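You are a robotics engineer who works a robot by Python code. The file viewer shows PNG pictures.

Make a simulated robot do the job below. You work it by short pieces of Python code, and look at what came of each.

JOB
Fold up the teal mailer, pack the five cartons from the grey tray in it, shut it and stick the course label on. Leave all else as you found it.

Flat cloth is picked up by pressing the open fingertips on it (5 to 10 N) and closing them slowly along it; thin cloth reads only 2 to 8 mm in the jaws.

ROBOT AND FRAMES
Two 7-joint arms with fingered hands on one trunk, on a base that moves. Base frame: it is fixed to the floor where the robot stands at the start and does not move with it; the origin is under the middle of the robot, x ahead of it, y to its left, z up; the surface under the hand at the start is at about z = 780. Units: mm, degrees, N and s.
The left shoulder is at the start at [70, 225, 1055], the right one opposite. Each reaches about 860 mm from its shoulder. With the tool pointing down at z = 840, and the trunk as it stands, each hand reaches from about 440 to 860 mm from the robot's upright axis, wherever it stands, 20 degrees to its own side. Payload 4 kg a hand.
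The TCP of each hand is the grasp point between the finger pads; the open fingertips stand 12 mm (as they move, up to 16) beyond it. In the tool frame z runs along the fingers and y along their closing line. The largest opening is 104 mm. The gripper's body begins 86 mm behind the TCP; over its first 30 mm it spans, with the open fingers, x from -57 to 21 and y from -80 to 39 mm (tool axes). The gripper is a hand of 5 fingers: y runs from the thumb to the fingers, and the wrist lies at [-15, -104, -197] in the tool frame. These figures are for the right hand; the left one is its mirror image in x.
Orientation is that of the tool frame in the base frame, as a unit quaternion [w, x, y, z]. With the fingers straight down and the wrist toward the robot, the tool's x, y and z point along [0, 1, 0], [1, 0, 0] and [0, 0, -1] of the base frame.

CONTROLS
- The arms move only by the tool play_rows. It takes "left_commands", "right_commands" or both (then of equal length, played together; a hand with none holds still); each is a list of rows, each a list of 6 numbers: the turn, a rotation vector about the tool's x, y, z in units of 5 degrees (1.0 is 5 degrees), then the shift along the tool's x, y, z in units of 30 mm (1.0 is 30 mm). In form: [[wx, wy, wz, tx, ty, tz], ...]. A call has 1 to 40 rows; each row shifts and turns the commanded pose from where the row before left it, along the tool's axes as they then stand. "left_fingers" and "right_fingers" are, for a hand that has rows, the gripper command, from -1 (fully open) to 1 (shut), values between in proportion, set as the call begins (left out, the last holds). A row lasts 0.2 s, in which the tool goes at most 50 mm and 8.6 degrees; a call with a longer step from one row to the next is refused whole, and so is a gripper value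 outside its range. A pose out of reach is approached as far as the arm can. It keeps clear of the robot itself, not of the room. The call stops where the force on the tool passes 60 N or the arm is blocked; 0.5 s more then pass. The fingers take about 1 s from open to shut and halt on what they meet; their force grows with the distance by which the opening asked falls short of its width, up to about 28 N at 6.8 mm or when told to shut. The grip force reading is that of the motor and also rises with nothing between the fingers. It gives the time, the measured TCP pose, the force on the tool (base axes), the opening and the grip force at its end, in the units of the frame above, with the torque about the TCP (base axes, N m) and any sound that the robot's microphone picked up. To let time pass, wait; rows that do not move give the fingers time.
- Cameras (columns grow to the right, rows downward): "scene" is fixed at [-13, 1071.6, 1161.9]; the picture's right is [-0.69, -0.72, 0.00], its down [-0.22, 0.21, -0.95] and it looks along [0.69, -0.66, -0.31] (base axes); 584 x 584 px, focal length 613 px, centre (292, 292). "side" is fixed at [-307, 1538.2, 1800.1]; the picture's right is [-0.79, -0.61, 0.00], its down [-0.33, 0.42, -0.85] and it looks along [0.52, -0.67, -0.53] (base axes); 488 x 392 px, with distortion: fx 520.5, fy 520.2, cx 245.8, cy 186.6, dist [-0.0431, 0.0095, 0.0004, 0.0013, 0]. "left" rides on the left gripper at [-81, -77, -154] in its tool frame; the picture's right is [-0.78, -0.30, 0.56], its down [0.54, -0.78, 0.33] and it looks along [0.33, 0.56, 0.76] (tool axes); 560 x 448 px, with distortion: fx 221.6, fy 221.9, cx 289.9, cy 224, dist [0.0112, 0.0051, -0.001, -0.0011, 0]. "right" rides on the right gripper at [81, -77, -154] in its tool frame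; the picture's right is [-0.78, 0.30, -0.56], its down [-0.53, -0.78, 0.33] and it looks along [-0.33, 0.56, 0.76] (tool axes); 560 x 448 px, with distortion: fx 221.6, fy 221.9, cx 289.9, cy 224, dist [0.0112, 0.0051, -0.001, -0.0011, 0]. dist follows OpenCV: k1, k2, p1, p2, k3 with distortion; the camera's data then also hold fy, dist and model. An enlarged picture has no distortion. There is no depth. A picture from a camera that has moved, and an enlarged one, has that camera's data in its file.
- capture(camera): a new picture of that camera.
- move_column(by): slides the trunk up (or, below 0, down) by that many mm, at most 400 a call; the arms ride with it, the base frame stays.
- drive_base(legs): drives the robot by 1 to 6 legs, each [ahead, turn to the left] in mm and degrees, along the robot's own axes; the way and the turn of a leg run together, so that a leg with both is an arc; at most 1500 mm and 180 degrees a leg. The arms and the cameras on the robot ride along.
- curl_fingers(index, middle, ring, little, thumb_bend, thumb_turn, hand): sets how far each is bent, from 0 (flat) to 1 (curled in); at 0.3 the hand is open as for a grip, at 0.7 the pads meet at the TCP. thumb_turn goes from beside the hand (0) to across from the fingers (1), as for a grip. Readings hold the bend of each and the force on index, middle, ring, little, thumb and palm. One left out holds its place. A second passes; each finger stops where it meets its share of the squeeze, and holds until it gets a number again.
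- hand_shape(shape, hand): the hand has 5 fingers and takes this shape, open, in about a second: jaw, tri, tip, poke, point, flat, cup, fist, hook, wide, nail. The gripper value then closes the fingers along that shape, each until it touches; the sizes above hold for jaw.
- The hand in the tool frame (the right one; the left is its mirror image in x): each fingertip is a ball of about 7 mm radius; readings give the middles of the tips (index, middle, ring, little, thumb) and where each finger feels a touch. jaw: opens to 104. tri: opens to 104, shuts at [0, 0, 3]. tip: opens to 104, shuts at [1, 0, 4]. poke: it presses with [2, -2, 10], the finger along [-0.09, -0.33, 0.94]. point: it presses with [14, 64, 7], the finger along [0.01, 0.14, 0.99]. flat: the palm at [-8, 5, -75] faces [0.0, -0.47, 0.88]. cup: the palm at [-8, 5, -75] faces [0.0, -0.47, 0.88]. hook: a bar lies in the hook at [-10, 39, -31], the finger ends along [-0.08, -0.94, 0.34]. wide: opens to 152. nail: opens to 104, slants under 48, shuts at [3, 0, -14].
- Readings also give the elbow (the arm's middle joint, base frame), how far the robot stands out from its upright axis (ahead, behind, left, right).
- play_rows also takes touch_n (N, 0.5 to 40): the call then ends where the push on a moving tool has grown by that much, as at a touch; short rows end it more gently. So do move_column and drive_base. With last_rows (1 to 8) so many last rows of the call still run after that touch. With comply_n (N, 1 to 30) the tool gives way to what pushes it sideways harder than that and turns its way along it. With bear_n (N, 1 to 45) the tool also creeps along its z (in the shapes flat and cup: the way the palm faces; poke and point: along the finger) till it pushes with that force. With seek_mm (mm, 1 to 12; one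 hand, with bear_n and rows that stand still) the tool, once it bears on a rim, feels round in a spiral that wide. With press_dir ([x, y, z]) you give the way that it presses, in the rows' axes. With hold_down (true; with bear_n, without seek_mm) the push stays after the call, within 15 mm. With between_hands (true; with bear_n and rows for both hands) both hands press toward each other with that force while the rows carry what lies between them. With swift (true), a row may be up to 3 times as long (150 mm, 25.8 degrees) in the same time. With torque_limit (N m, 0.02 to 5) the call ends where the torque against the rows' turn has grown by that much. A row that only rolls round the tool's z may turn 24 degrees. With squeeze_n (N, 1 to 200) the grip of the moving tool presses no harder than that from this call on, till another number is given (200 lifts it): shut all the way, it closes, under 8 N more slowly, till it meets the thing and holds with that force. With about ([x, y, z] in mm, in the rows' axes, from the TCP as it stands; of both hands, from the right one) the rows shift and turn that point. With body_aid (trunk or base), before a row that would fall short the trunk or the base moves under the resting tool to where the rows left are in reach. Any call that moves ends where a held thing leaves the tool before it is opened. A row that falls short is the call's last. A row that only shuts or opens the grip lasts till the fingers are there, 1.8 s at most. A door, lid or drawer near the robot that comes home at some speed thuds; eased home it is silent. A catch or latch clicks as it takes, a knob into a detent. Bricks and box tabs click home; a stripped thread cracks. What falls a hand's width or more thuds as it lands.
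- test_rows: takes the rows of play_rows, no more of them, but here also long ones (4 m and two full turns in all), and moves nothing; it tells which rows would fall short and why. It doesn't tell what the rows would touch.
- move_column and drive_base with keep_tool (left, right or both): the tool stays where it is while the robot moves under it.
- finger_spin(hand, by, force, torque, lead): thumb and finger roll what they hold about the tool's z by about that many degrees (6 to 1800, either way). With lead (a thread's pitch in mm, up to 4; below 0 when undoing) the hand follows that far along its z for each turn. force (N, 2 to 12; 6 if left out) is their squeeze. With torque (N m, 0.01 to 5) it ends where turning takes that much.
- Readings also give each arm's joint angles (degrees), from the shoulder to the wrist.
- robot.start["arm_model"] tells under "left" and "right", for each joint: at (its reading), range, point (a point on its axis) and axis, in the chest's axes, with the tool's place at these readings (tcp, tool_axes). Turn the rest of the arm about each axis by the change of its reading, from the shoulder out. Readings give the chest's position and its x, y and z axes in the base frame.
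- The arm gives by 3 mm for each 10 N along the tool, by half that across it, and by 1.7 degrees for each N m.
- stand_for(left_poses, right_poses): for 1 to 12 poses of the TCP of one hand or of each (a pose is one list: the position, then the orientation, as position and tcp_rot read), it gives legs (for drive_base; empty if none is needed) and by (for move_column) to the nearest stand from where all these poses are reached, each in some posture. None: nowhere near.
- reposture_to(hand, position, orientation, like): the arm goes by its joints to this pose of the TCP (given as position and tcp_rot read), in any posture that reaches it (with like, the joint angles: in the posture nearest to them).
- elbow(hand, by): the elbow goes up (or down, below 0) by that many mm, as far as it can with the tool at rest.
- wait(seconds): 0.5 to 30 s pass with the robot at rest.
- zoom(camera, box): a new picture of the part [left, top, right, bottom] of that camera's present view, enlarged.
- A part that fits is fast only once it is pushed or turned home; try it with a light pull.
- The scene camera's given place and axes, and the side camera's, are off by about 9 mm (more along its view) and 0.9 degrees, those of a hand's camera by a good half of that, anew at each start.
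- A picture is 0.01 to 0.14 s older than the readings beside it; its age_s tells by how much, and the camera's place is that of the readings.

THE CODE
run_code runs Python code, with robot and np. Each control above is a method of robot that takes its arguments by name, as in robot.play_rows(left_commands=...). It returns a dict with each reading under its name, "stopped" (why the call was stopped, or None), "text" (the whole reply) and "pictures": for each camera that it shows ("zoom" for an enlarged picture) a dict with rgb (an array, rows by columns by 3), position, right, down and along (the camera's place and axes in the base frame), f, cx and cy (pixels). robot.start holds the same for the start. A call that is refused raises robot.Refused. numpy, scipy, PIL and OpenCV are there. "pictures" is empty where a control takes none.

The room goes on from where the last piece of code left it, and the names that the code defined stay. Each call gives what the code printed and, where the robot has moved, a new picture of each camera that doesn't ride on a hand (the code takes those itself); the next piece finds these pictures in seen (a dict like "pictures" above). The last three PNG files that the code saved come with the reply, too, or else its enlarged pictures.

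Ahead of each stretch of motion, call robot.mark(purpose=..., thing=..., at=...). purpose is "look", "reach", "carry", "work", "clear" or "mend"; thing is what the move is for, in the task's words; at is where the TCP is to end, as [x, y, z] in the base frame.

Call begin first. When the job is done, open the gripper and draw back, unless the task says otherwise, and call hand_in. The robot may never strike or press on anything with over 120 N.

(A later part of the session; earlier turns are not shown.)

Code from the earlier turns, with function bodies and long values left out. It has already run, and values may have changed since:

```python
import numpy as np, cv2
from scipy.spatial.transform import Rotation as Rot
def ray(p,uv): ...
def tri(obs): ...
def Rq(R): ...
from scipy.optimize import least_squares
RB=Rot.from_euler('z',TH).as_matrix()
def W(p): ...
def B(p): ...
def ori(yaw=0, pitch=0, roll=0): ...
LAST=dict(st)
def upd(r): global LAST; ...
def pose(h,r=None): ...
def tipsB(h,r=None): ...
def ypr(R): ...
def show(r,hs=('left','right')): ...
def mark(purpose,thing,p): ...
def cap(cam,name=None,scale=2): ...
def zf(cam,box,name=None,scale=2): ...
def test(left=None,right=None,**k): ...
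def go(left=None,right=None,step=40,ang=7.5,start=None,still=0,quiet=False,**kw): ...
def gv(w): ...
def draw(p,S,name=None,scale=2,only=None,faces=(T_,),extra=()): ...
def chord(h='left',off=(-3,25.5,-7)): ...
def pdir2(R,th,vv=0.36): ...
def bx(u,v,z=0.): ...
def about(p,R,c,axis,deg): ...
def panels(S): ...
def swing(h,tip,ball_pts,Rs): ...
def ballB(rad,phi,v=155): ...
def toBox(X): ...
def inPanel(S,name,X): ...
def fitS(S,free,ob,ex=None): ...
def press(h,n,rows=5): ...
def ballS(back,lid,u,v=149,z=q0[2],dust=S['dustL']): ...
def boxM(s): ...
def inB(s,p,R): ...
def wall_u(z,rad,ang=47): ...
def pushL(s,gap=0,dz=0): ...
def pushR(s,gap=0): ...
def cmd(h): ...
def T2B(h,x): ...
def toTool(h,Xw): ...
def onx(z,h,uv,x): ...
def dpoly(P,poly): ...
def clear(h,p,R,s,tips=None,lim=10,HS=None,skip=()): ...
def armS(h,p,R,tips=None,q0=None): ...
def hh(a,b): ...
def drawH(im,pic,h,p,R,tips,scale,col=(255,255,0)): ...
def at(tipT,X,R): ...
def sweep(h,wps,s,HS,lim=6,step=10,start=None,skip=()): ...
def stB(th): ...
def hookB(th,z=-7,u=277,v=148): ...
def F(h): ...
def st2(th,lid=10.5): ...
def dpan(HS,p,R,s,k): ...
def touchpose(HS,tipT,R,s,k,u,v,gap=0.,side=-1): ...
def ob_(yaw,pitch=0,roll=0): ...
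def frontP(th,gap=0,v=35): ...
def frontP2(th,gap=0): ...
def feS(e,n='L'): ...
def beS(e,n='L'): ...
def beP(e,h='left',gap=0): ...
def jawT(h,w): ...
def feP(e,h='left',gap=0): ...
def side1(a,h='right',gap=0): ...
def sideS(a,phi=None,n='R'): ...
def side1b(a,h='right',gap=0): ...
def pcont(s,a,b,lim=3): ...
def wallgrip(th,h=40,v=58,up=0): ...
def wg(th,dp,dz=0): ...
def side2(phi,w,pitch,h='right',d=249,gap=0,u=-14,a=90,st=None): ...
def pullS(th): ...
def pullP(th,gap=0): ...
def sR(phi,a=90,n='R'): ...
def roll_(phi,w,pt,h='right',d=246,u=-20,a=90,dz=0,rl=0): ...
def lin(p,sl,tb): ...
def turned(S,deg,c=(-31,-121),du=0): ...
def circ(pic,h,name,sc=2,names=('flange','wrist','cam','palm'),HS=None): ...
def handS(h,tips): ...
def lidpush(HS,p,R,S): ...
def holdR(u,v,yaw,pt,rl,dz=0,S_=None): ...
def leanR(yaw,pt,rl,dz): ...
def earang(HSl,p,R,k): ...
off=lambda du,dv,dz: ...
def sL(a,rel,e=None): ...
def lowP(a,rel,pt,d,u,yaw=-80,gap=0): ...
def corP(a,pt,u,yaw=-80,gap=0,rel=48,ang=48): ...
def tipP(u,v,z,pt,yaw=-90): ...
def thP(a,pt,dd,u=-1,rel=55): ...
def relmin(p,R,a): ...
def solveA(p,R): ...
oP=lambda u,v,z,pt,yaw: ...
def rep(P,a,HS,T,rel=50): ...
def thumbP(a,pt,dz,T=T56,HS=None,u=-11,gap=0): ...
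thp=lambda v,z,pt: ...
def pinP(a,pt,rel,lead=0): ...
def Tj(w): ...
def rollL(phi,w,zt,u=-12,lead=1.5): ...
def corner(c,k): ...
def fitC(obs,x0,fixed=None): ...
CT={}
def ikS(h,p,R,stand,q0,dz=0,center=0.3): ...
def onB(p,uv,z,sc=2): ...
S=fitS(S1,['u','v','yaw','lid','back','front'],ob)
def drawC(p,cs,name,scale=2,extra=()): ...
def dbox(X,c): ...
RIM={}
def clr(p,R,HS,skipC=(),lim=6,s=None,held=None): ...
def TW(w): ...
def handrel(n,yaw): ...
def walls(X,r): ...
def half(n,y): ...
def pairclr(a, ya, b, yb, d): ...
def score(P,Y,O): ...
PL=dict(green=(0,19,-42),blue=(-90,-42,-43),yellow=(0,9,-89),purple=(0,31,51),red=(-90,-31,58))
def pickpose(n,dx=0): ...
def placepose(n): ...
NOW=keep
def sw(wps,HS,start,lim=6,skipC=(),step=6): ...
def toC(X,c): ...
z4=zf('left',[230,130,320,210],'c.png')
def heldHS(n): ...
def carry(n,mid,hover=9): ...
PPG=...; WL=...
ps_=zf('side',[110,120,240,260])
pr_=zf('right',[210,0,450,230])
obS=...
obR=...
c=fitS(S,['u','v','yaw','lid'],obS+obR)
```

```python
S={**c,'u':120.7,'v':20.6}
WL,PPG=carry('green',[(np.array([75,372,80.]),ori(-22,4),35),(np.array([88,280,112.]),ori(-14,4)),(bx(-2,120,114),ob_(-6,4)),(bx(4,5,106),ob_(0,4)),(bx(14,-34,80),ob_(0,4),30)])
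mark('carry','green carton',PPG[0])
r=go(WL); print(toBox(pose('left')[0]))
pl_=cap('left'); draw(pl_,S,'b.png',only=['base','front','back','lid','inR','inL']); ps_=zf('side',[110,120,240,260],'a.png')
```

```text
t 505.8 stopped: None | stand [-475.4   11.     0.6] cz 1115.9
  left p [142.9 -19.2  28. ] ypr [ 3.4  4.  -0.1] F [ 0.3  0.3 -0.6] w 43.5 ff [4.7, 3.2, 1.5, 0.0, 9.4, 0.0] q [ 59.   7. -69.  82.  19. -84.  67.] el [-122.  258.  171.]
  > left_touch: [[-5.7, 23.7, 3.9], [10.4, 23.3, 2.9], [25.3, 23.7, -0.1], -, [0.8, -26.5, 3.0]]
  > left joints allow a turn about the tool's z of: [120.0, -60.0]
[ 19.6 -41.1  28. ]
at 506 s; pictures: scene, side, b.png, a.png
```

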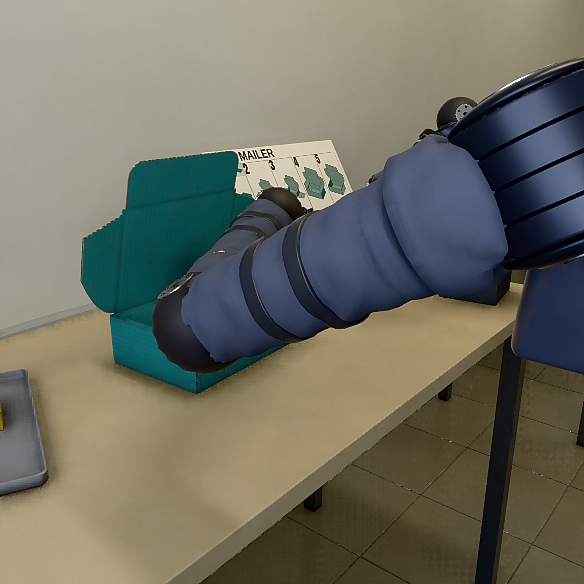

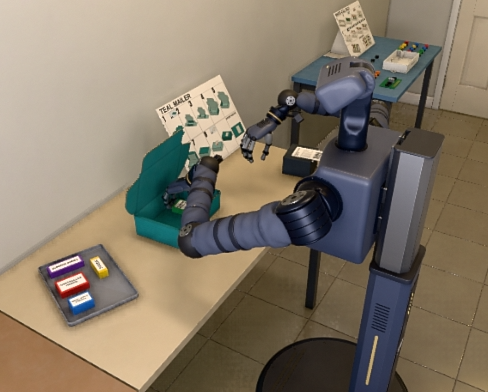

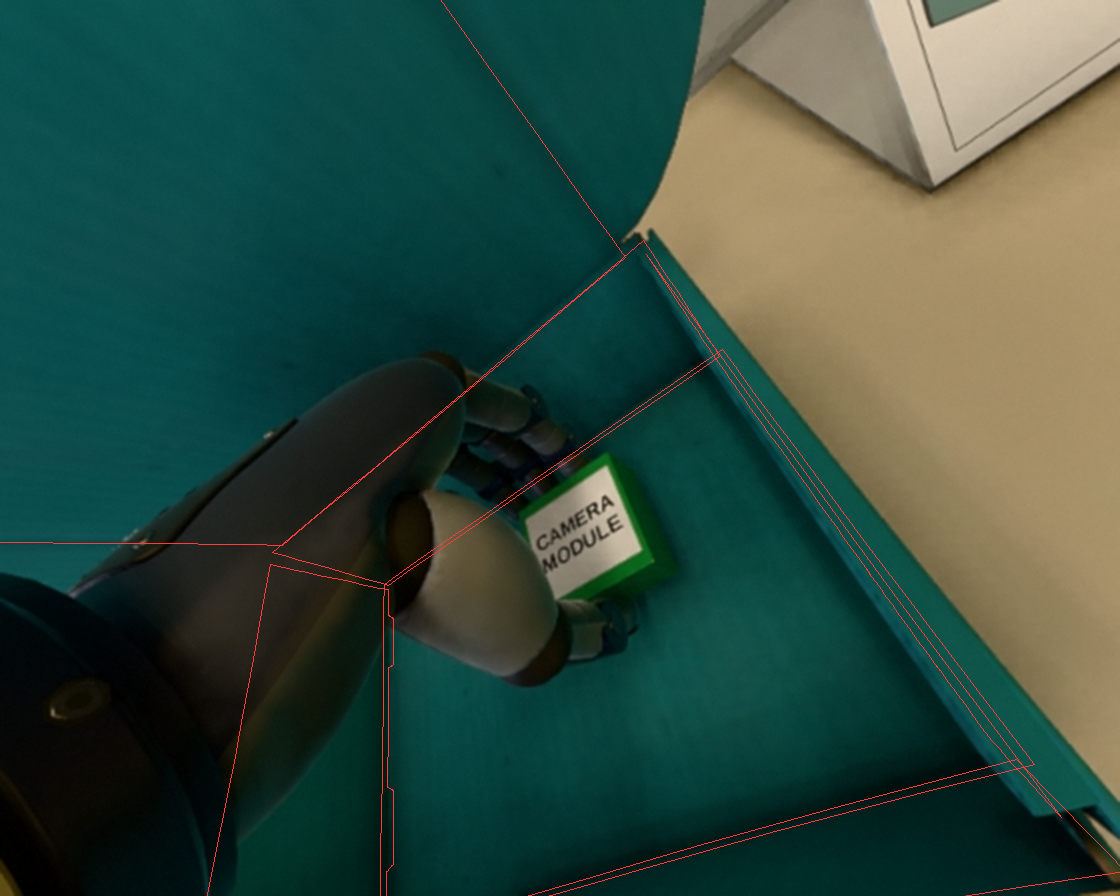

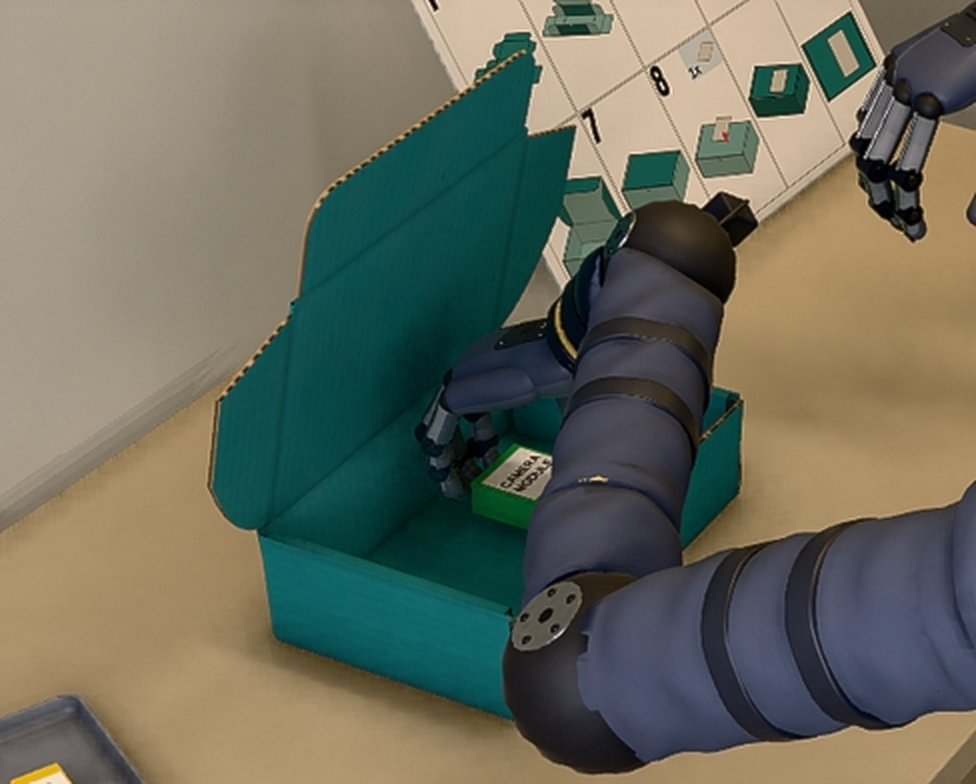

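```python
def setdown(n,target,w,shift=(0,0)):
    p,R=pose('left'); t=target[0]+off(*shift,-3)
    r=go([(t,target[1],4)],touch_n=2.5,quiet=True); print('down',r['stopped'],toBox(pose('left')[0]).round(1),RB.T@np.array(LAST['left_wrist_force']))
    p,R=pose('left'); c=CT[n]
    if p[2]-target[0][2]>3.5: print('NOT DOWN'); return False
    r=upd(robot.play_rows(left_commands=[[0]*6],left_fingers=gv(w))); show(r,['left'])
    NOW[n]=np.r_[bx(*PL[n][1:])[:2],S['yaw']+PL[n][0],c[3:6],2.8]; return True
setdown('green',PPG,57,(2,0))
z=zf('left',[200,150,400,340]); drawC(z,[NOW['green']],'c.png')
pb,Rb=pickpose('blue',0); p,R=pose('left')
WL=[(p+[0,0,24],R,14),(bx(12,-34,76),ob_(0,4),30),(bx(0,5,102),ob_(0,4)),(bx(-6,120,106),ob_(-6,4)),(np.array([92,300,100.]),ori(-16,5)),(pb+[-4,-25,58],ori(-23,5)),(pb+[0,0,30],Rb,25),(pb,Rb,11)]
sw(WL[1:],handS('left',LAST['left_fingertips']),WL[0][:2],lim=8); test(WL)
```

```text
down None [ 20.8 -41.9  20.1] [0.6 0.7 2.3]
t 508.0 stopped: None | stand [-475.4   11.     0.6] cz 1115.9
  left p [143.3 -20.9  19.2] ypr [4.  3.9 0.1] F [ 0.1 -0.1  1.9] w 56.6 ff [0.1, 0.0, 0.0, 0.0, 0.9, 0.1] q [ 58.   7. -69.  80.  18. -83.  68.] el [-122.  257.  172.]
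  > left_mean force: [0.38, 0.16, 1.63]
  > left_touch: [-, -, -, -, [-3.3, -42.2, 12.4]]
  > right_mean force: [0.28, 0.14, 0.1]
  > left joints allow a turn about the tool's z of: [120.0, -60.0]
sweep {'tT>trayfloor': (3.7, '100/100'), 'tT>rim2': (4.2, '100/100'), 'm1>lid': (5.5, '1/100'), 'm2>lid': (5.5, '1/100'), 'r1>lid': (7.0, '1/100'), 'r2>lid': (7.0, '1/100'), 't2>rim2': (7.4, '100/100'), 'mT>blue': (7.6, '99/100'), 'rT>blue': (7.7, '100/100'), 'tT>table': (7.7, '100/100'), 'iT>blue': (7.8, '99/100')}
rows 23 every row is in reach
left fingertips at the last pose, as now bent (base frame): [[679.0, 991.0, 800.0], [685.0, 1007.0, 800.0], [690.0, 1023.0, 804.0], [695.0, 1036.0, 816.0], [612.0, 1018.0, 794.0]]
at 508 s; pictures: scene, side, c.png
```

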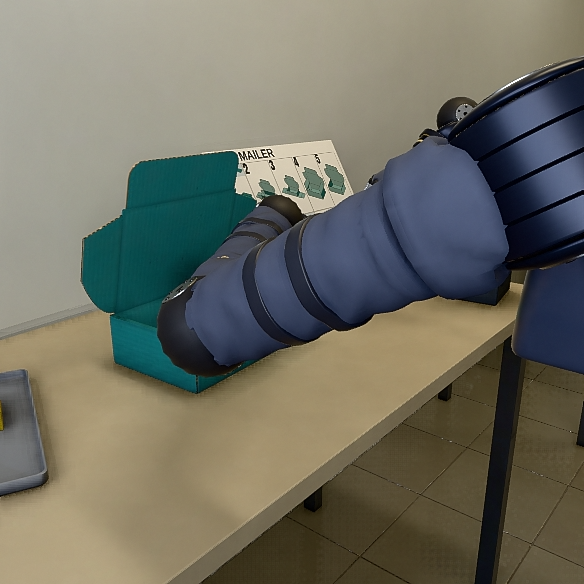

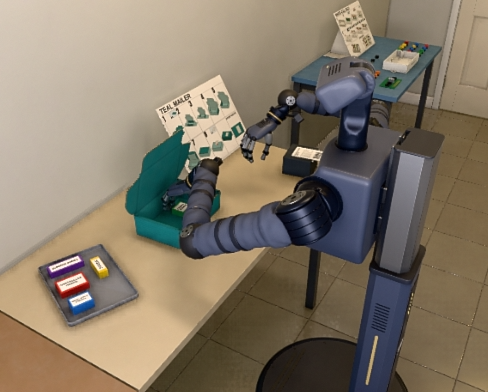

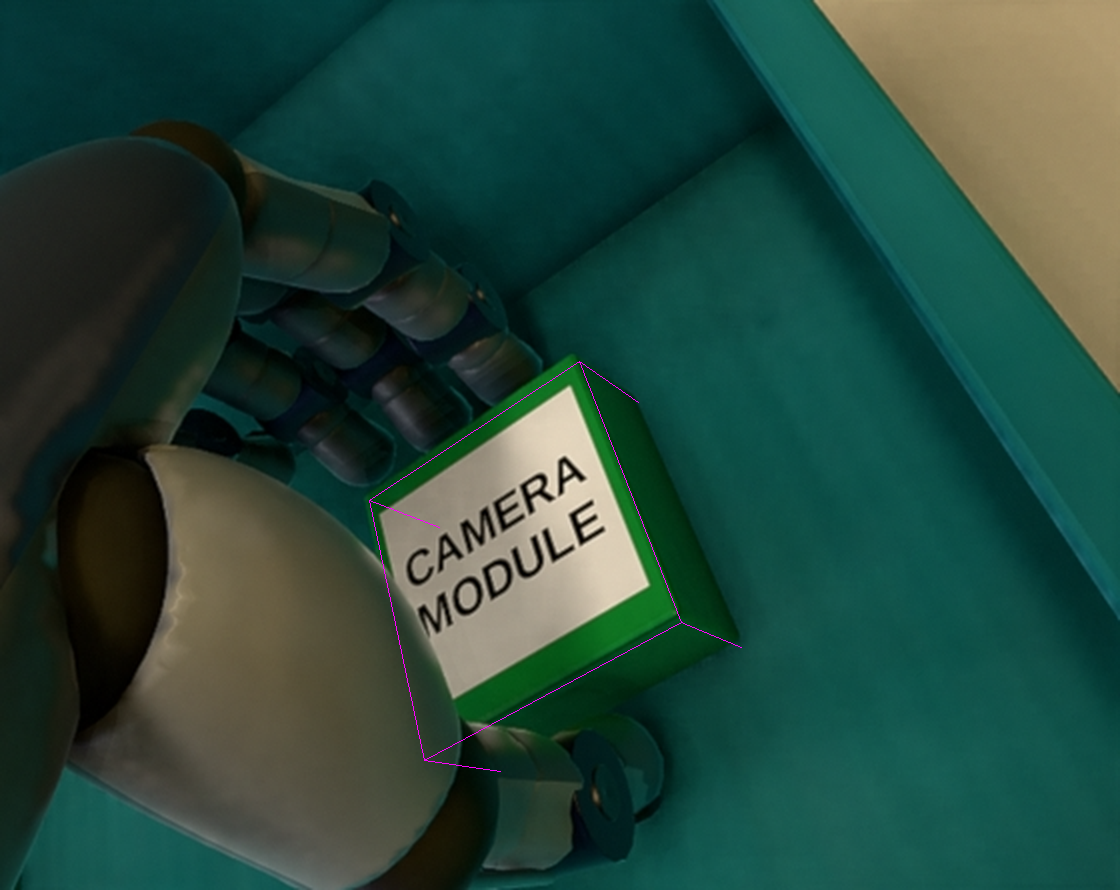

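```python
PIT=dict(red=(2,17.5),purple=(7,18.5),yellow=(0,17),green=(4,17),blue=(4,21))
def stc(h='left'): return (cmd(h)[0],pose(h)[1])
pb,Rb=pickpose('blue',0); p,R=pose('left'); st=stc(); print(st[0],p)
WL=[(p+[0,0,24],R,14),(bx(12,-34,76),ob_(0,4),30),(bx(0,5,102),ob_(0,4)),(bx(-6,120,106),ob_(-6,4)),(np.array([92,300,100.]),ori(-16,4)),(pb+[-4,-25,58],ori(-23,4)),(pb+[0,0,30],Rb,25),(pb,Rb,11)]
mark('reach','blue carton',pb)
r=go(WL,start={'left':st})
print(pb,[toC(x,CT['blue']).round(1) for x in tipsB('left')])
def grip(n,sq=10):
    T=np.array([toC(x,NOW[n]) for x in tipsB('left')]); a=NOW[n][3]/2
    ok=abs(LAST['left_wrist_force'][2])<2.5 and max(LAST['left_finger forces'])<1.5 and T[:2,0].min()>a+5 and T[4,0]<-a-5 and T[:2,2].max()<NOW[n][5]+NOW[n][6]
    if not ok: print('NOT GRIPPING',T.round(1)); return False
    r=upd(robot.play_rows(left_commands=[[0]*6],left_fingers=1,squeeze_n=sq)); show(r,['left']); return True
grip('blue')
z=zf('left',[200,150,400,340]); drawC(z,NOW.values(),'c.png')
ps_=zf('side',[110,120,240,260]); drawC(ps_,[NOW['green']],'a.png')
```

```text
[143.9 -20.6  17.5] [143.3 -20.9  19.2]
t 513.1 stopped: None | stand [-475.4   11.     0.6] cz 1113.4
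  left p [113.5 479.   24.6] ypr [-24.7   4.    0.2] F [-0.2 -0.3  1.3] w 56.9 ff [0.0, 0.0, 0.1, 0.1, 0.0, 0.1] q [ 45.  66. -47.  75.  93. -49. -31.] el [-297.  532.  243.]
  > left joints allow a turn about the tool's z of: [60.0, -180.0]
[110.5 478.4  24.5] [array([37.7, -5. , 23.3]), array([37.6, 12.2, 23. ]), array([37.9, 28.7, 28.1]), array([39.2, 43.4, 39.7]), array([-35. ,   1.8,  18.5])]
t 514.7 stopped: None | stand [-475.4   11.     0.6] cz 1113.3
  left p [113.4 479.5  22.9] ypr [-24.6   4.1   0.3] F [-0.1  0.2 -0.2] w 37.2 ff [5.2, 2.8, 1.6, 0.0, 9.5, 0.1] q [ 45.  66. -47.  75.  93. -49. -31.] el [-297.  532.  243.]
  > left_mean force: [-0.03, 0.01, 0.04]
  > left_touch: [[-7.2, 20.2, 4.1], [11.6, 19.4, 2.7], [27.2, 18.1, 0.2], -, [-0.9, -23.3, 3.1]]
  > right_mean force: [-0.02, -0.03, -0.02]
  > left joints allow a turn about the tool's z of: [60.0, -180.0]
at 515 s; pictures: scene, side, c.png, a.png
```

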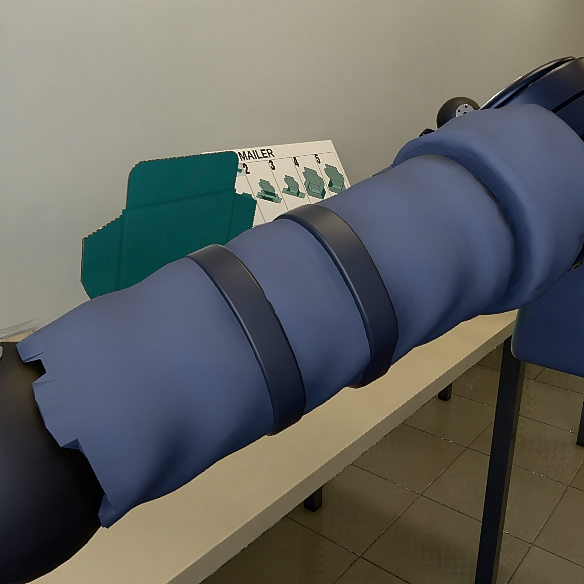

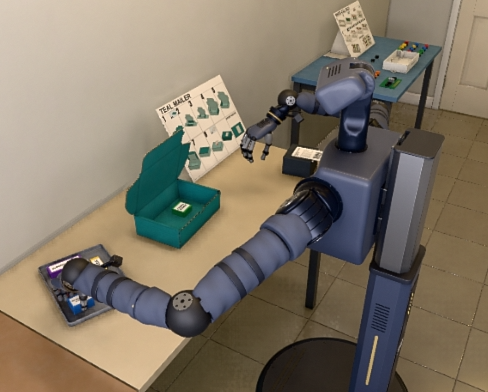

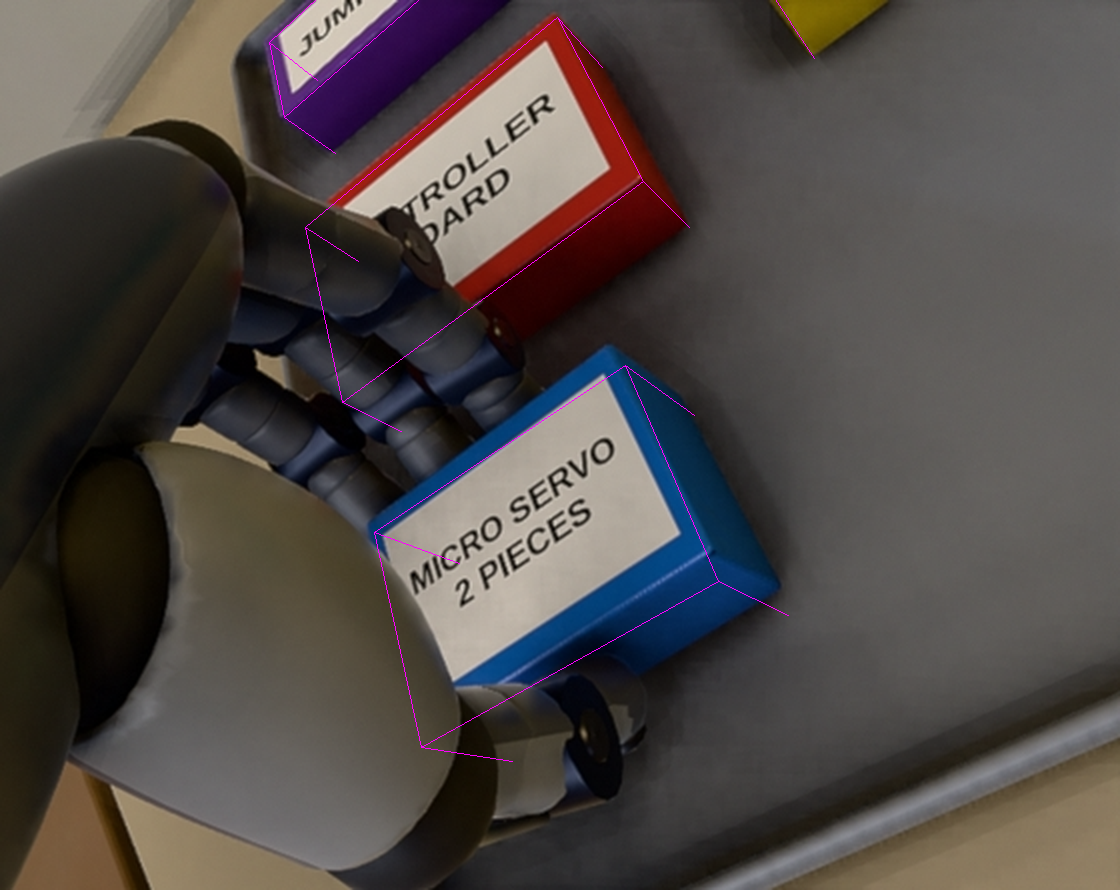

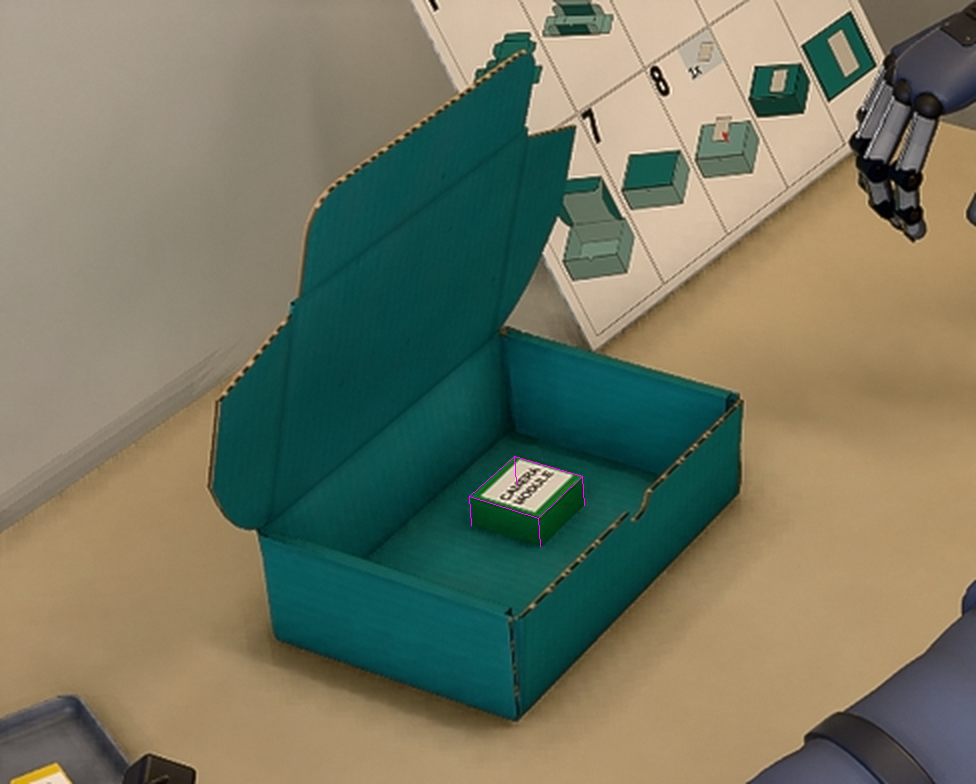

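```python
def fitheld(n,obs):
    c=NOW[n].copy()
    def f(x):
        cc=c.copy(); cc[:3]=x; return np.concatenate([np.cross(W(corner(cc,k))-p['position'],ray(p,np.array(uv)/2)) for p,uv,k in obs])
    r=least_squares(f,c[:3]); c[:3]=r.x; print(n,r.x.round(1),np.abs(r.fun).max().round(1)); return c
NOW['blue']=fitheld('blue',[(z,(609,345),'FRt'),(z,(710,552),'NRt'),(z,(367,524),'FLt'),(z,(780,582),'NRb')])
def placeheld(n,du=0,dv=0):
    p,R=pose('left'); c=NOW[n]; y,u,v=PL[n]; dyaw=S['yaw']+y-c[2]; Q=Rot.from_euler('z',dyaw,degrees=True).as_matrix()
    return bx(u+du,v+dv,0)+Q@(p-[c[0],c[1],0])+[0,0,-1.0],Q@R
def carry(n,mid,hover=9,du=0,dv=0):
    p,R=pose('left'); P=placeheld(n,du,dv)
    return [(p+[0,0,24],R,12)]+mid+[(P[0]+[0,0,hover+22],P[1],20),(P[0]+[0,0,hover],P[1],11)],P
WL,PP=carry('blue',[(np.array([108,452,82.]),ori(-30,4),35),(np.array([90,300,118.]),ori(-55,4)),(bx(-38,115,120),ob_(-80,4)),(bx(-40,10,112),ob_(-91,4)),(bx(-41,-36,85),ob_(-92,4),30)])
print(toBox(PP[0]),ypr(PP[1]))
sw(WL[1:]+[PP],heldHS('blue'),WL[0][:2],lim=10,skipC=('blue',)); test(WL)
```

```text
blue [114.3 476.9 -21.6] 0.5
[-39.9 -41.2  21.9] [-89.3   4.1   0.3]
sweep {'rT>green': (-0.1, '102/102'), 'C>base': (0.4, '102/102'), 'r3>green': (2.4, '102/102'), 'C>table': (3.2, '102/102'), 'lT>green': (4.6, '102/102'), 'tT>base': (5.2, '102/102'), 'C>green': (7.3, '98/102'), 'tT>table': (8.0, '102/102'), 'C>front': (9.3, '102/102'), 'iT>base': (9.9, '102/102'), 'r2>green': (9.9, '102/102'), 'l3>green': (9.9, '102/102'), 'mT>base': (10.0, '102/102')}
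rows 22 every row is in reach
left fingertips at the last pose, as now bent (base frame): [[677.0, 479.0, 812.0], [694.0, 482.0, 812.0], [711.0, 485.0, 816.0], [725.0, 490.0, 828.0], [675.0, 531.0, 809.0]]
at 515 s; pictures: scene, side
```

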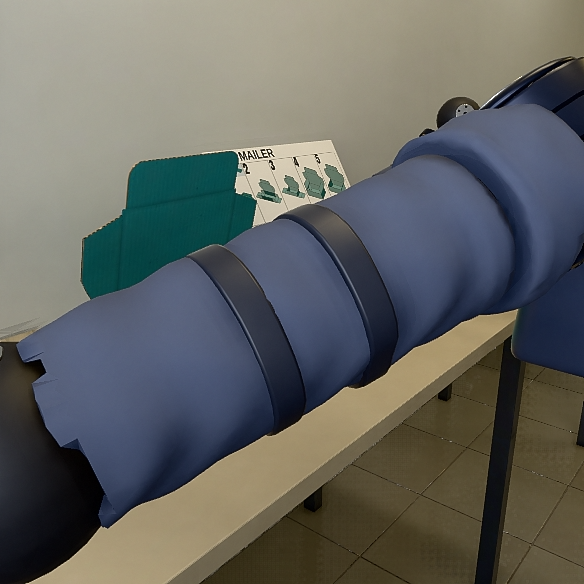

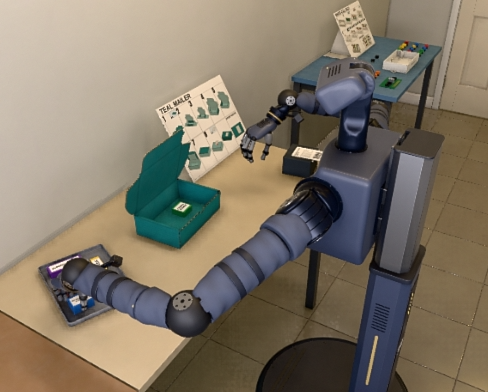

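```python
PL['blue']=(-90,-43,-48)
WL,PP=carry('blue',[(np.array([108,452,82.]),ori(-30,4),35),(np.array([90,300,118.]),ori(-55,4)),(bx(-38,115,120),ob_(-80,4)),(bx(-40,10,112),ob_(-91,4)),(bx(-41,-40,85),ob_(-92,4),30)])
sw(WL[-2:]+[PP],heldHS('blue'),WL[-3][:2],lim=8,skipC=('blue',))
mark('carry','blue carton',PP[0])
r=go(WL); print(toBox(pose('left')[0]),toBox(PP[0]))
z=zf('left',[200,150,420,340]); drawC(z,[NOW['green']],'c.png'); ps_=zf('side',[110,120,240,260],'a.png')
```

```text
sweep {'C>base': (0.4, '12/12'), 'rT>green': (1.6, '12/12'), 'C>table': (3.2, '12/12'), 'lT>green': (4.7, '12/12'), 'tT>base': (5.2, '12/12'), 'r3>green': (5.7, '12/12')}
t 519.6 stopped: None | stand [-475.4   11.     0.6] cz 1115.7
  left p [ 81.2 -29.   33.3] ypr [-89.4   4.5   0.4] F [ 0.4  0.1 -1.1] w 35.6 ff [4.7, 2.4, 1.9, 0.0, 9.0, 0.0] q [ 60.  16. -62.  75.  85. -67. -45.] el [-122.  310.  185.]
  > left_touch: [[-6.8, 19.3, 4.0], [9.7, 19.0, 3.1], [26.1, 17.8, 0.0], -, [-0.2, -22.7, 3.3]]
  > left joints allow a turn about the tool's z of: [70.0, -200.0]
[-42.5 -47.   33.3] [-40.9 -46.2  21.9]
at 520 s; pictures: scene, side, c.png, a.png
```

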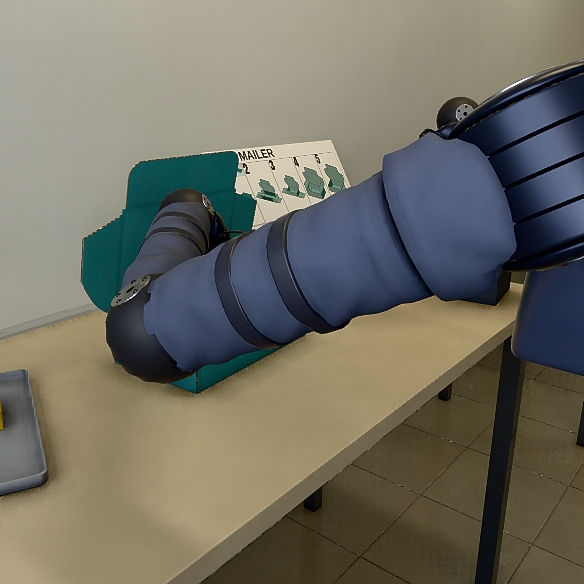

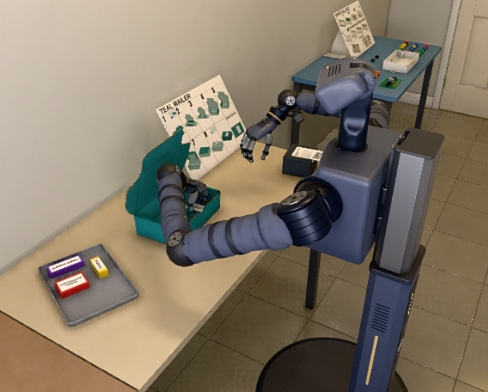

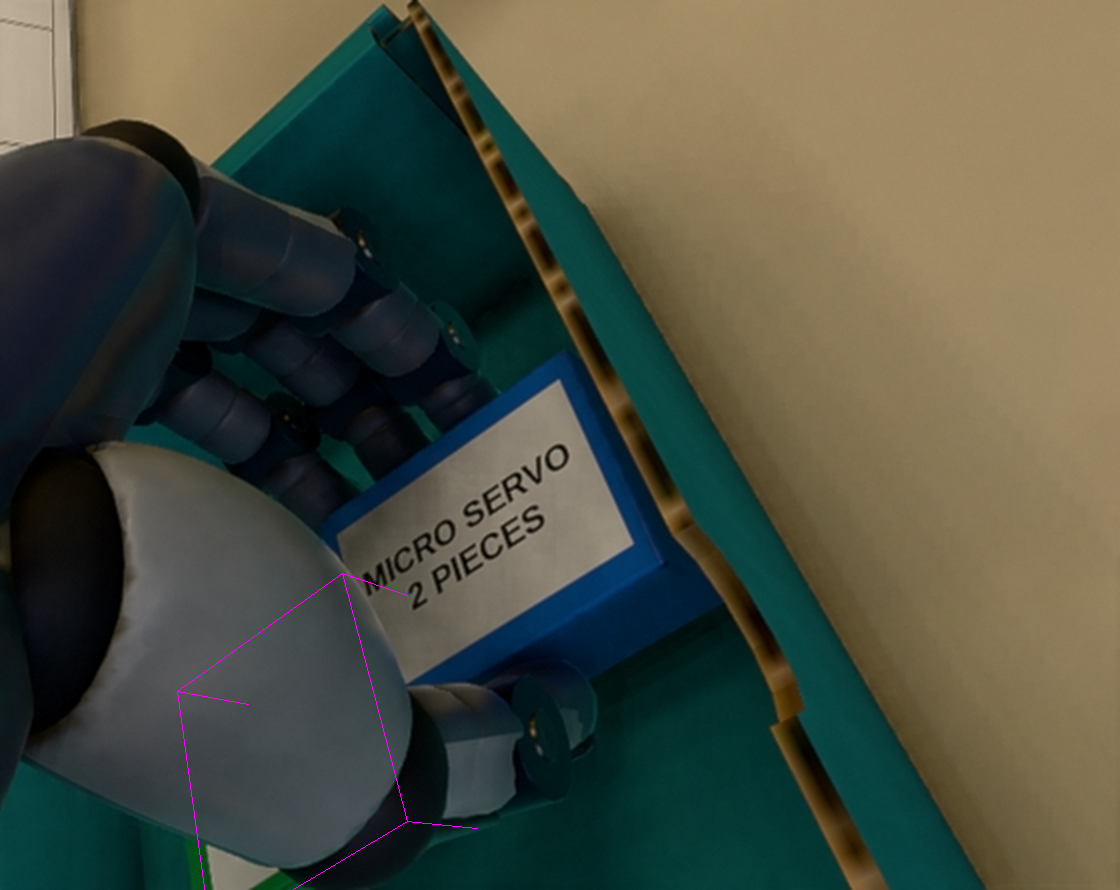

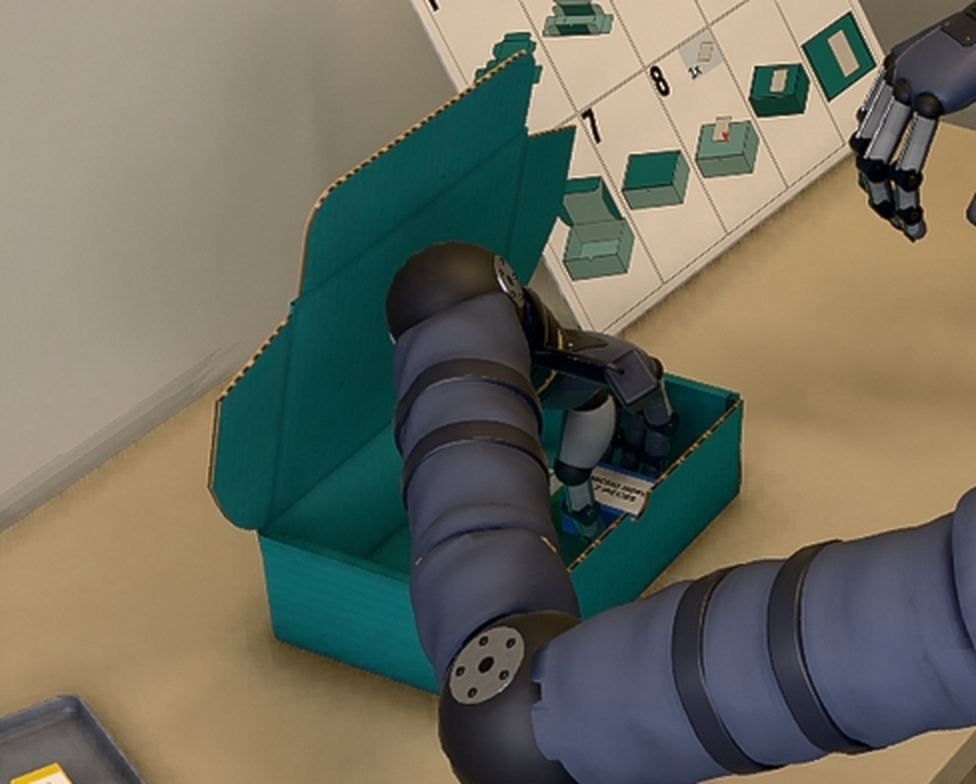

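```python
setdown('blue',PP,49,(0,0))
zs=zf('side',[35,238,115,300],'a.png')
zc=zf('scene',[0,350,120,500],'b.png',1.5)
```

```text
down stopped in row 4 (left hand): the force on the tool changed by as much as was asked; the commanded pose now lies on the row's line, as far along as the tool got [-42.6 -47.9  22.9] [0.7 0.2 1.3]
t 522.2 stopped: None | stand [-475.4   11.     0.6] cz 1115.7
  left p [ 81.4 -29.8  22.4] ypr [-89.3   4.1   0.1] F [-0.5  0.7  0.6] w 48.3 ff [0.0, 0.1, 0.0, 0.0, 0.0, 0.0] q [ 60.  15. -62.  73.  85. -67. -46.] el [-123.  308.  180.]
  > left_mean force: [-0.02, -0.29, 0.3]
  > right_mean force: [-0.13, 0.06, -0.07]
  > left joints allow a turn about the tool's z of: [60.0, -140.0]
at 522 s; pictures: scene, side, a.png, b.png
```

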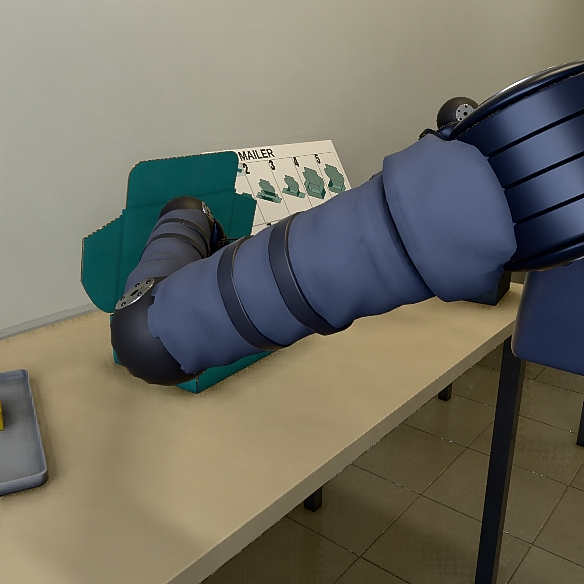

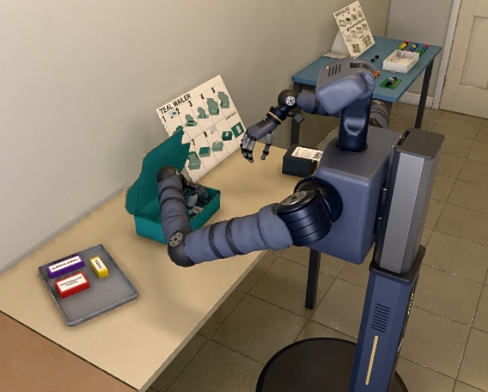

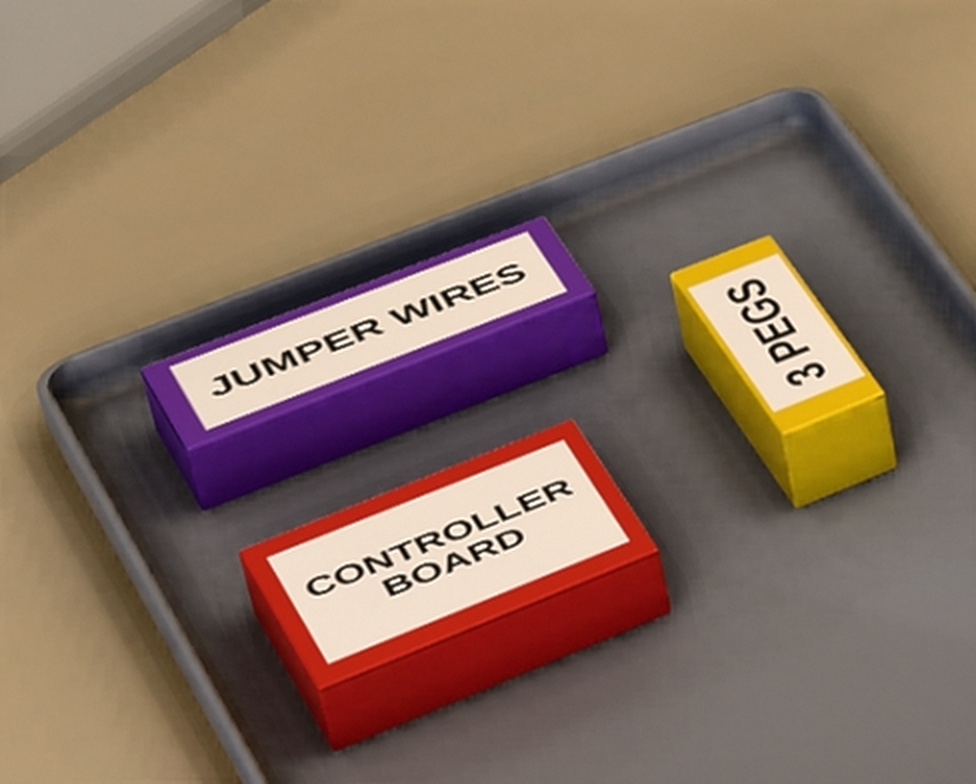

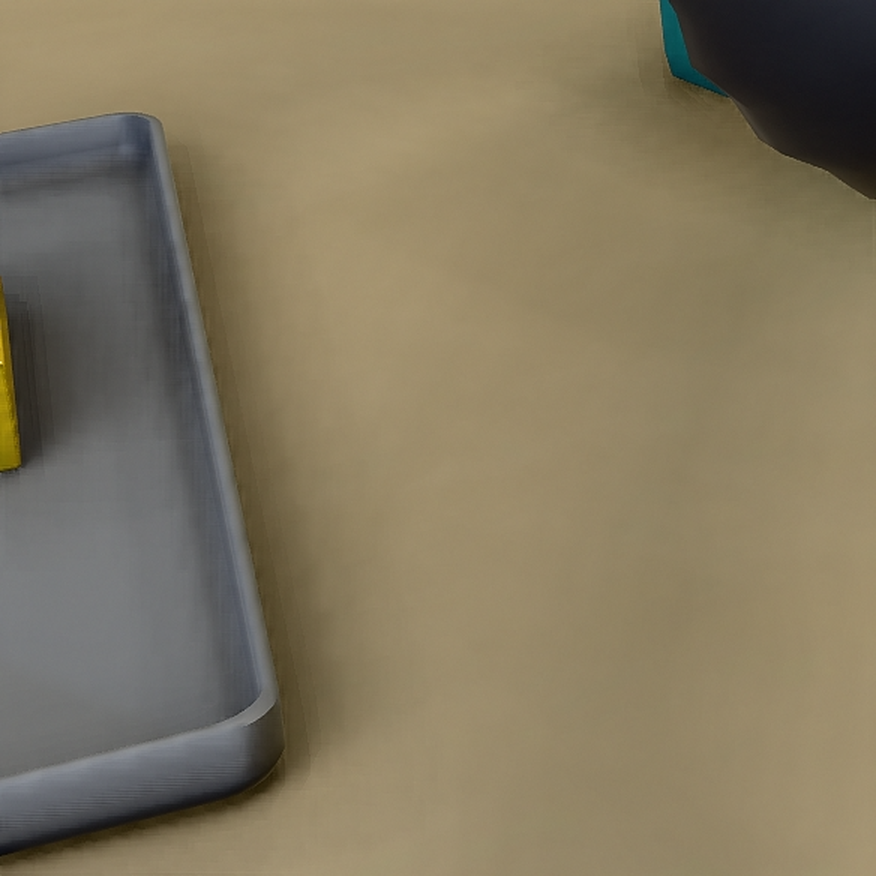

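```python
cP=CT['purple']
X,e=tri([(zs,np.array((810,88))/2),(zc,np.array((148,114))/1.5),(z4,np.array((893,43))/2)]); print(toC(B(X),cP),e)
for zz in (14,16,18,20,22):
    print(zz,'side outer',toC(onB(zs,(400,232),zz),cP).round(1),'left outer',toC(onB(z4,(500,357),zz),cP).round(1),'scene',toC(onB(zc,(50,124),zz,1.5),cP).round(1))
print('floor line',toC(onB(zs,(660,180),4),cP).round(1),toC(onB(z4,(700,270),4),cP).round(1),toC(onB(zc,(60,170),4,1.5),cP).round(1))
print('purple far top edge',toC(onB(zs,(350,290),24),cP).round(1),toC(onB(z4,(340,575),24),cP).round(1))
# near-right corner height from scene: top and bottom
t=onB(zc,(250,725),18,1.5); b=onB(zc,(252,790),0,1.5); print(t,b,onB(zc,(250,725),16,1.5),onB(zc,(250,725),20,1.5))
```

```text
[  41.3 -125.9   14.5] [0.7886884177942188, 0.7325045120824174, 0.999692117990022]
14 side outer [ 43.1 -20.   14. ] left outer [ 46.7 -56.1  14. ] scene [  46.3 -104.2   14. ]
16 side outer [ 40.6 -19.5  16. ] left outer [ 43.9 -57.   16. ] scene [  41.7 -104.3   16. ]
18 side outer [ 38. -19.  18.] left outer [ 41.2 -58.   18. ] scene [  37.1 -104.4   18. ]
20 side outer [ 35.4 -18.5  20. ] left outer [ 38.4 -58.9  20. ] scene [  32.5 -104.5   20. ]
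22 side outer [ 32.9 -18.   22. ] left outer [ 35.6 -59.8  22. ] scene [  27.9 -104.6   22. ]
floor line [ 39.1 -84.    4. ] [ 45.6 -85.8   4. ] [  41.8 -104.9    4. ]
purple far top edge [15.5 -0.2 24. ] [ 18.4 -26.4  24. ]
[ -1. 376.  18.] [  6.8 373.5   0. ] [  1.9 374.6  16. ] [ -3.8 377.3  20. ]
at 522 s; pictures: none, as the robot has not moved
```

```python
t=np.radians(cP[2]); m=cP[:2]+41.5*np.array([np.cos(t),np.sin(t)])+(-25)*np.array([-np.sin(t),np.cos(t)])
RIM['rim0']=np.array([m[0],m[1],cP[2]+90,195,4,15.5,0])
PIT['purple']=(5,17.5); PL['purple']=(0,30,51)
pb,Rb=pickpose('purple',0); p,R=pose('left'); st=stc(); print(st[0],p)
WL=[(p+[0,0,26],R,14),(bx(-42,-30,78),ob_(-90,4),30),(bx(-40,30,102),ob_(-86,4)),(bx(-30,135,108),ob_(-72,4)),(np.array([150,290,100.]),ori(-45,5)),(pb+[-22,-20,58],ori(-28,5)),(pb+[0,0,30],Rb,25),(pb,Rb,11)]
sw(WL[1:],handS('left',LAST['left_fingertips']),WL[0][:2],lim=9); test(WL,start={'left':st})
```

```text
[ 82.2 -28.4  22.6] [ 81.4 -29.8  22.4]
sweep {'tT>trayfloor': (2.6, '94/94'), 'iT>rim0': (2.7, '94/94'), 'mT>rim0': (2.8, '94/94'), 'm3>rim0': (2.9, '94/94'), 'r1>dustL': (4.8, '49/94'), 'r2>dustL': (4.8, '49/94'), 'i3>rim0': (4.8, '94/94'), 'rT>rim0': (4.8, '94/94'), 'l1>dustL': (5.7, '46/94'), 'l2>dustL': (5.7, '46/94'), 'mT>purple': (6.2, '94/94'), 'tT>table': (6.6, '94/94'), 'iT>purple': (6.7, '94/94'), 'rT>purple': (7.2, '94/94'), 'r3>rim0': (7.2, '94/94'), 'tT>purple': (7.6, '93/94'), 't2>purple': (7.7, '94/94'), 'm2>rim0': (8.4, '94/94'), 'mT>trayfloor': (8.5, '94/94')}
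rows 22 every row is in reach
left fingertips at the last pose, as now bent (base frame): [[833.0, 925.0, 801.0], [838.0, 941.0, 801.0], [844.0, 957.0, 805.0], [849.0, 971.0, 818.0], [774.0, 950.0, 797.0]]
at 522 s; pictures: scene, side
```

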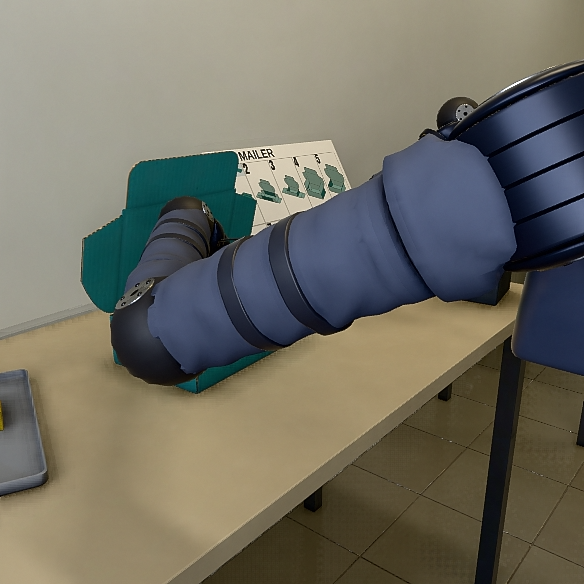

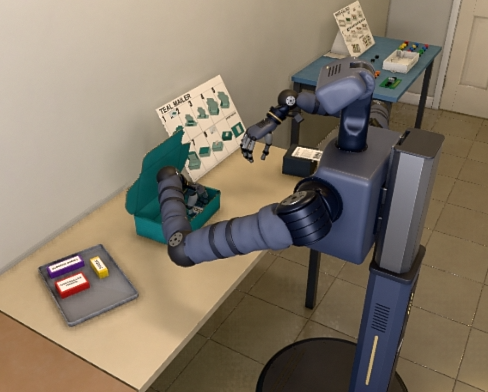

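```python
WL=[(p+[0,0,26],R,14),(bx(-42,-30,78),ob_(-90,4),30),(bx(-40,30,102),ob_(-86,4)),(bx(-36,135,108),ob_(-72,4)),(np.array([125,290,100.]),ori(-45,5)),(pb+[-26,-22,58],ori(-28,5)),(pb+[0,0,30],Rb,25),(pb+[0,0,16],Rb,14)]
mark('reach','purple carton',pb)
r=go(WL,start={'left':st}); print(pb)
t=np.radians(cP[2]); pb2=pb-1.2*np.array([np.cos(t),np.sin(t),0])
if np.linalg.norm(pose('left')[0]-pb-[0,0,16])<6:
    r=go([(pb2,Rb,8)])
    print([toC(x,cP).round(1) for x in tipsB('left')])
    grip('purple')
z=zf('left',[200,150,400,340]); drawC(z,[NOW['purple'],NOW['red'],NOW['yellow']],'c.png')
ps_=zf('side',[110,120,240,260]); drawC(ps_,[NOW['green'],NOW['blue']],'a.png')
```

```text
t 526.7 stopped: None | stand [-475.4   11.     0.6] cz 1114.6
  left p [261.  393.   38.4] ypr [-25.2   5.1   0.2] F [-0.4 -1.   0.6] w 48.5 ff [0.0, 0.0, 0.0, 0.0, 0.0, 0.1] q [ 65.  35. -47.  39.  80. -55. -38.] el [-150.  412.  232.]
  > left joints allow a turn about the tool's z of: [10.0, -110.0]
[260.5 392.6  21. ]
t 527.7 stopped: None | stand [-475.4   11.     0.6] cz 1114.6
  left p [259.2 393.7  21.4] ypr [-24.8   4.9  -0.1] F [ 0.1  0.4 -0.1] w 48.5 ff [0.0, 0.0, 0.0, 0.0, 0.0, 0.0] q [ 64.  34. -46.  38.  80. -54. -39.] el [-151.  413.  225.]
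  > left joints allow a turn about the tool's z of: [10.0, -110.0]
[array([29.3, -5.4, 20.5]), array([28.9, 12. , 19.8]), array([29.8, 28.6, 24.5]), array([30.7, 43.1, 36.2]), array([-33.9,   0. ,  15.7])]
t 529.1 stopped: None | stand [-475.4   11.     0.6] cz 1114.6
  left p [259.2 393.7  21.4] ypr [-24.8   4.9  -0.1] F [ 0.6 -0.6  0.8] w 31.8 ff [5.3, 2.0, 1.6, 0.1, 8.9, 0.1] q [ 64.  34. -46.  38.  80. -54. -39.] el [-151.  413.  225.]
  > left_mean force: [0.05, 0.07, 0.4]
  > left_touch: [[-5.5, 17.9, 3.9], [10.3, 16.6, 2.5], [27.5, 16.2, -0.1], -, [-0.7, -19.2, 3.3]]
  > right_mean force: [0.06, 0.14, -0.03]
  > left joints allow a turn about the tool's z of: [10.0, -110.0]
at 529 s; pictures: scene, side, c.png, a.png
```

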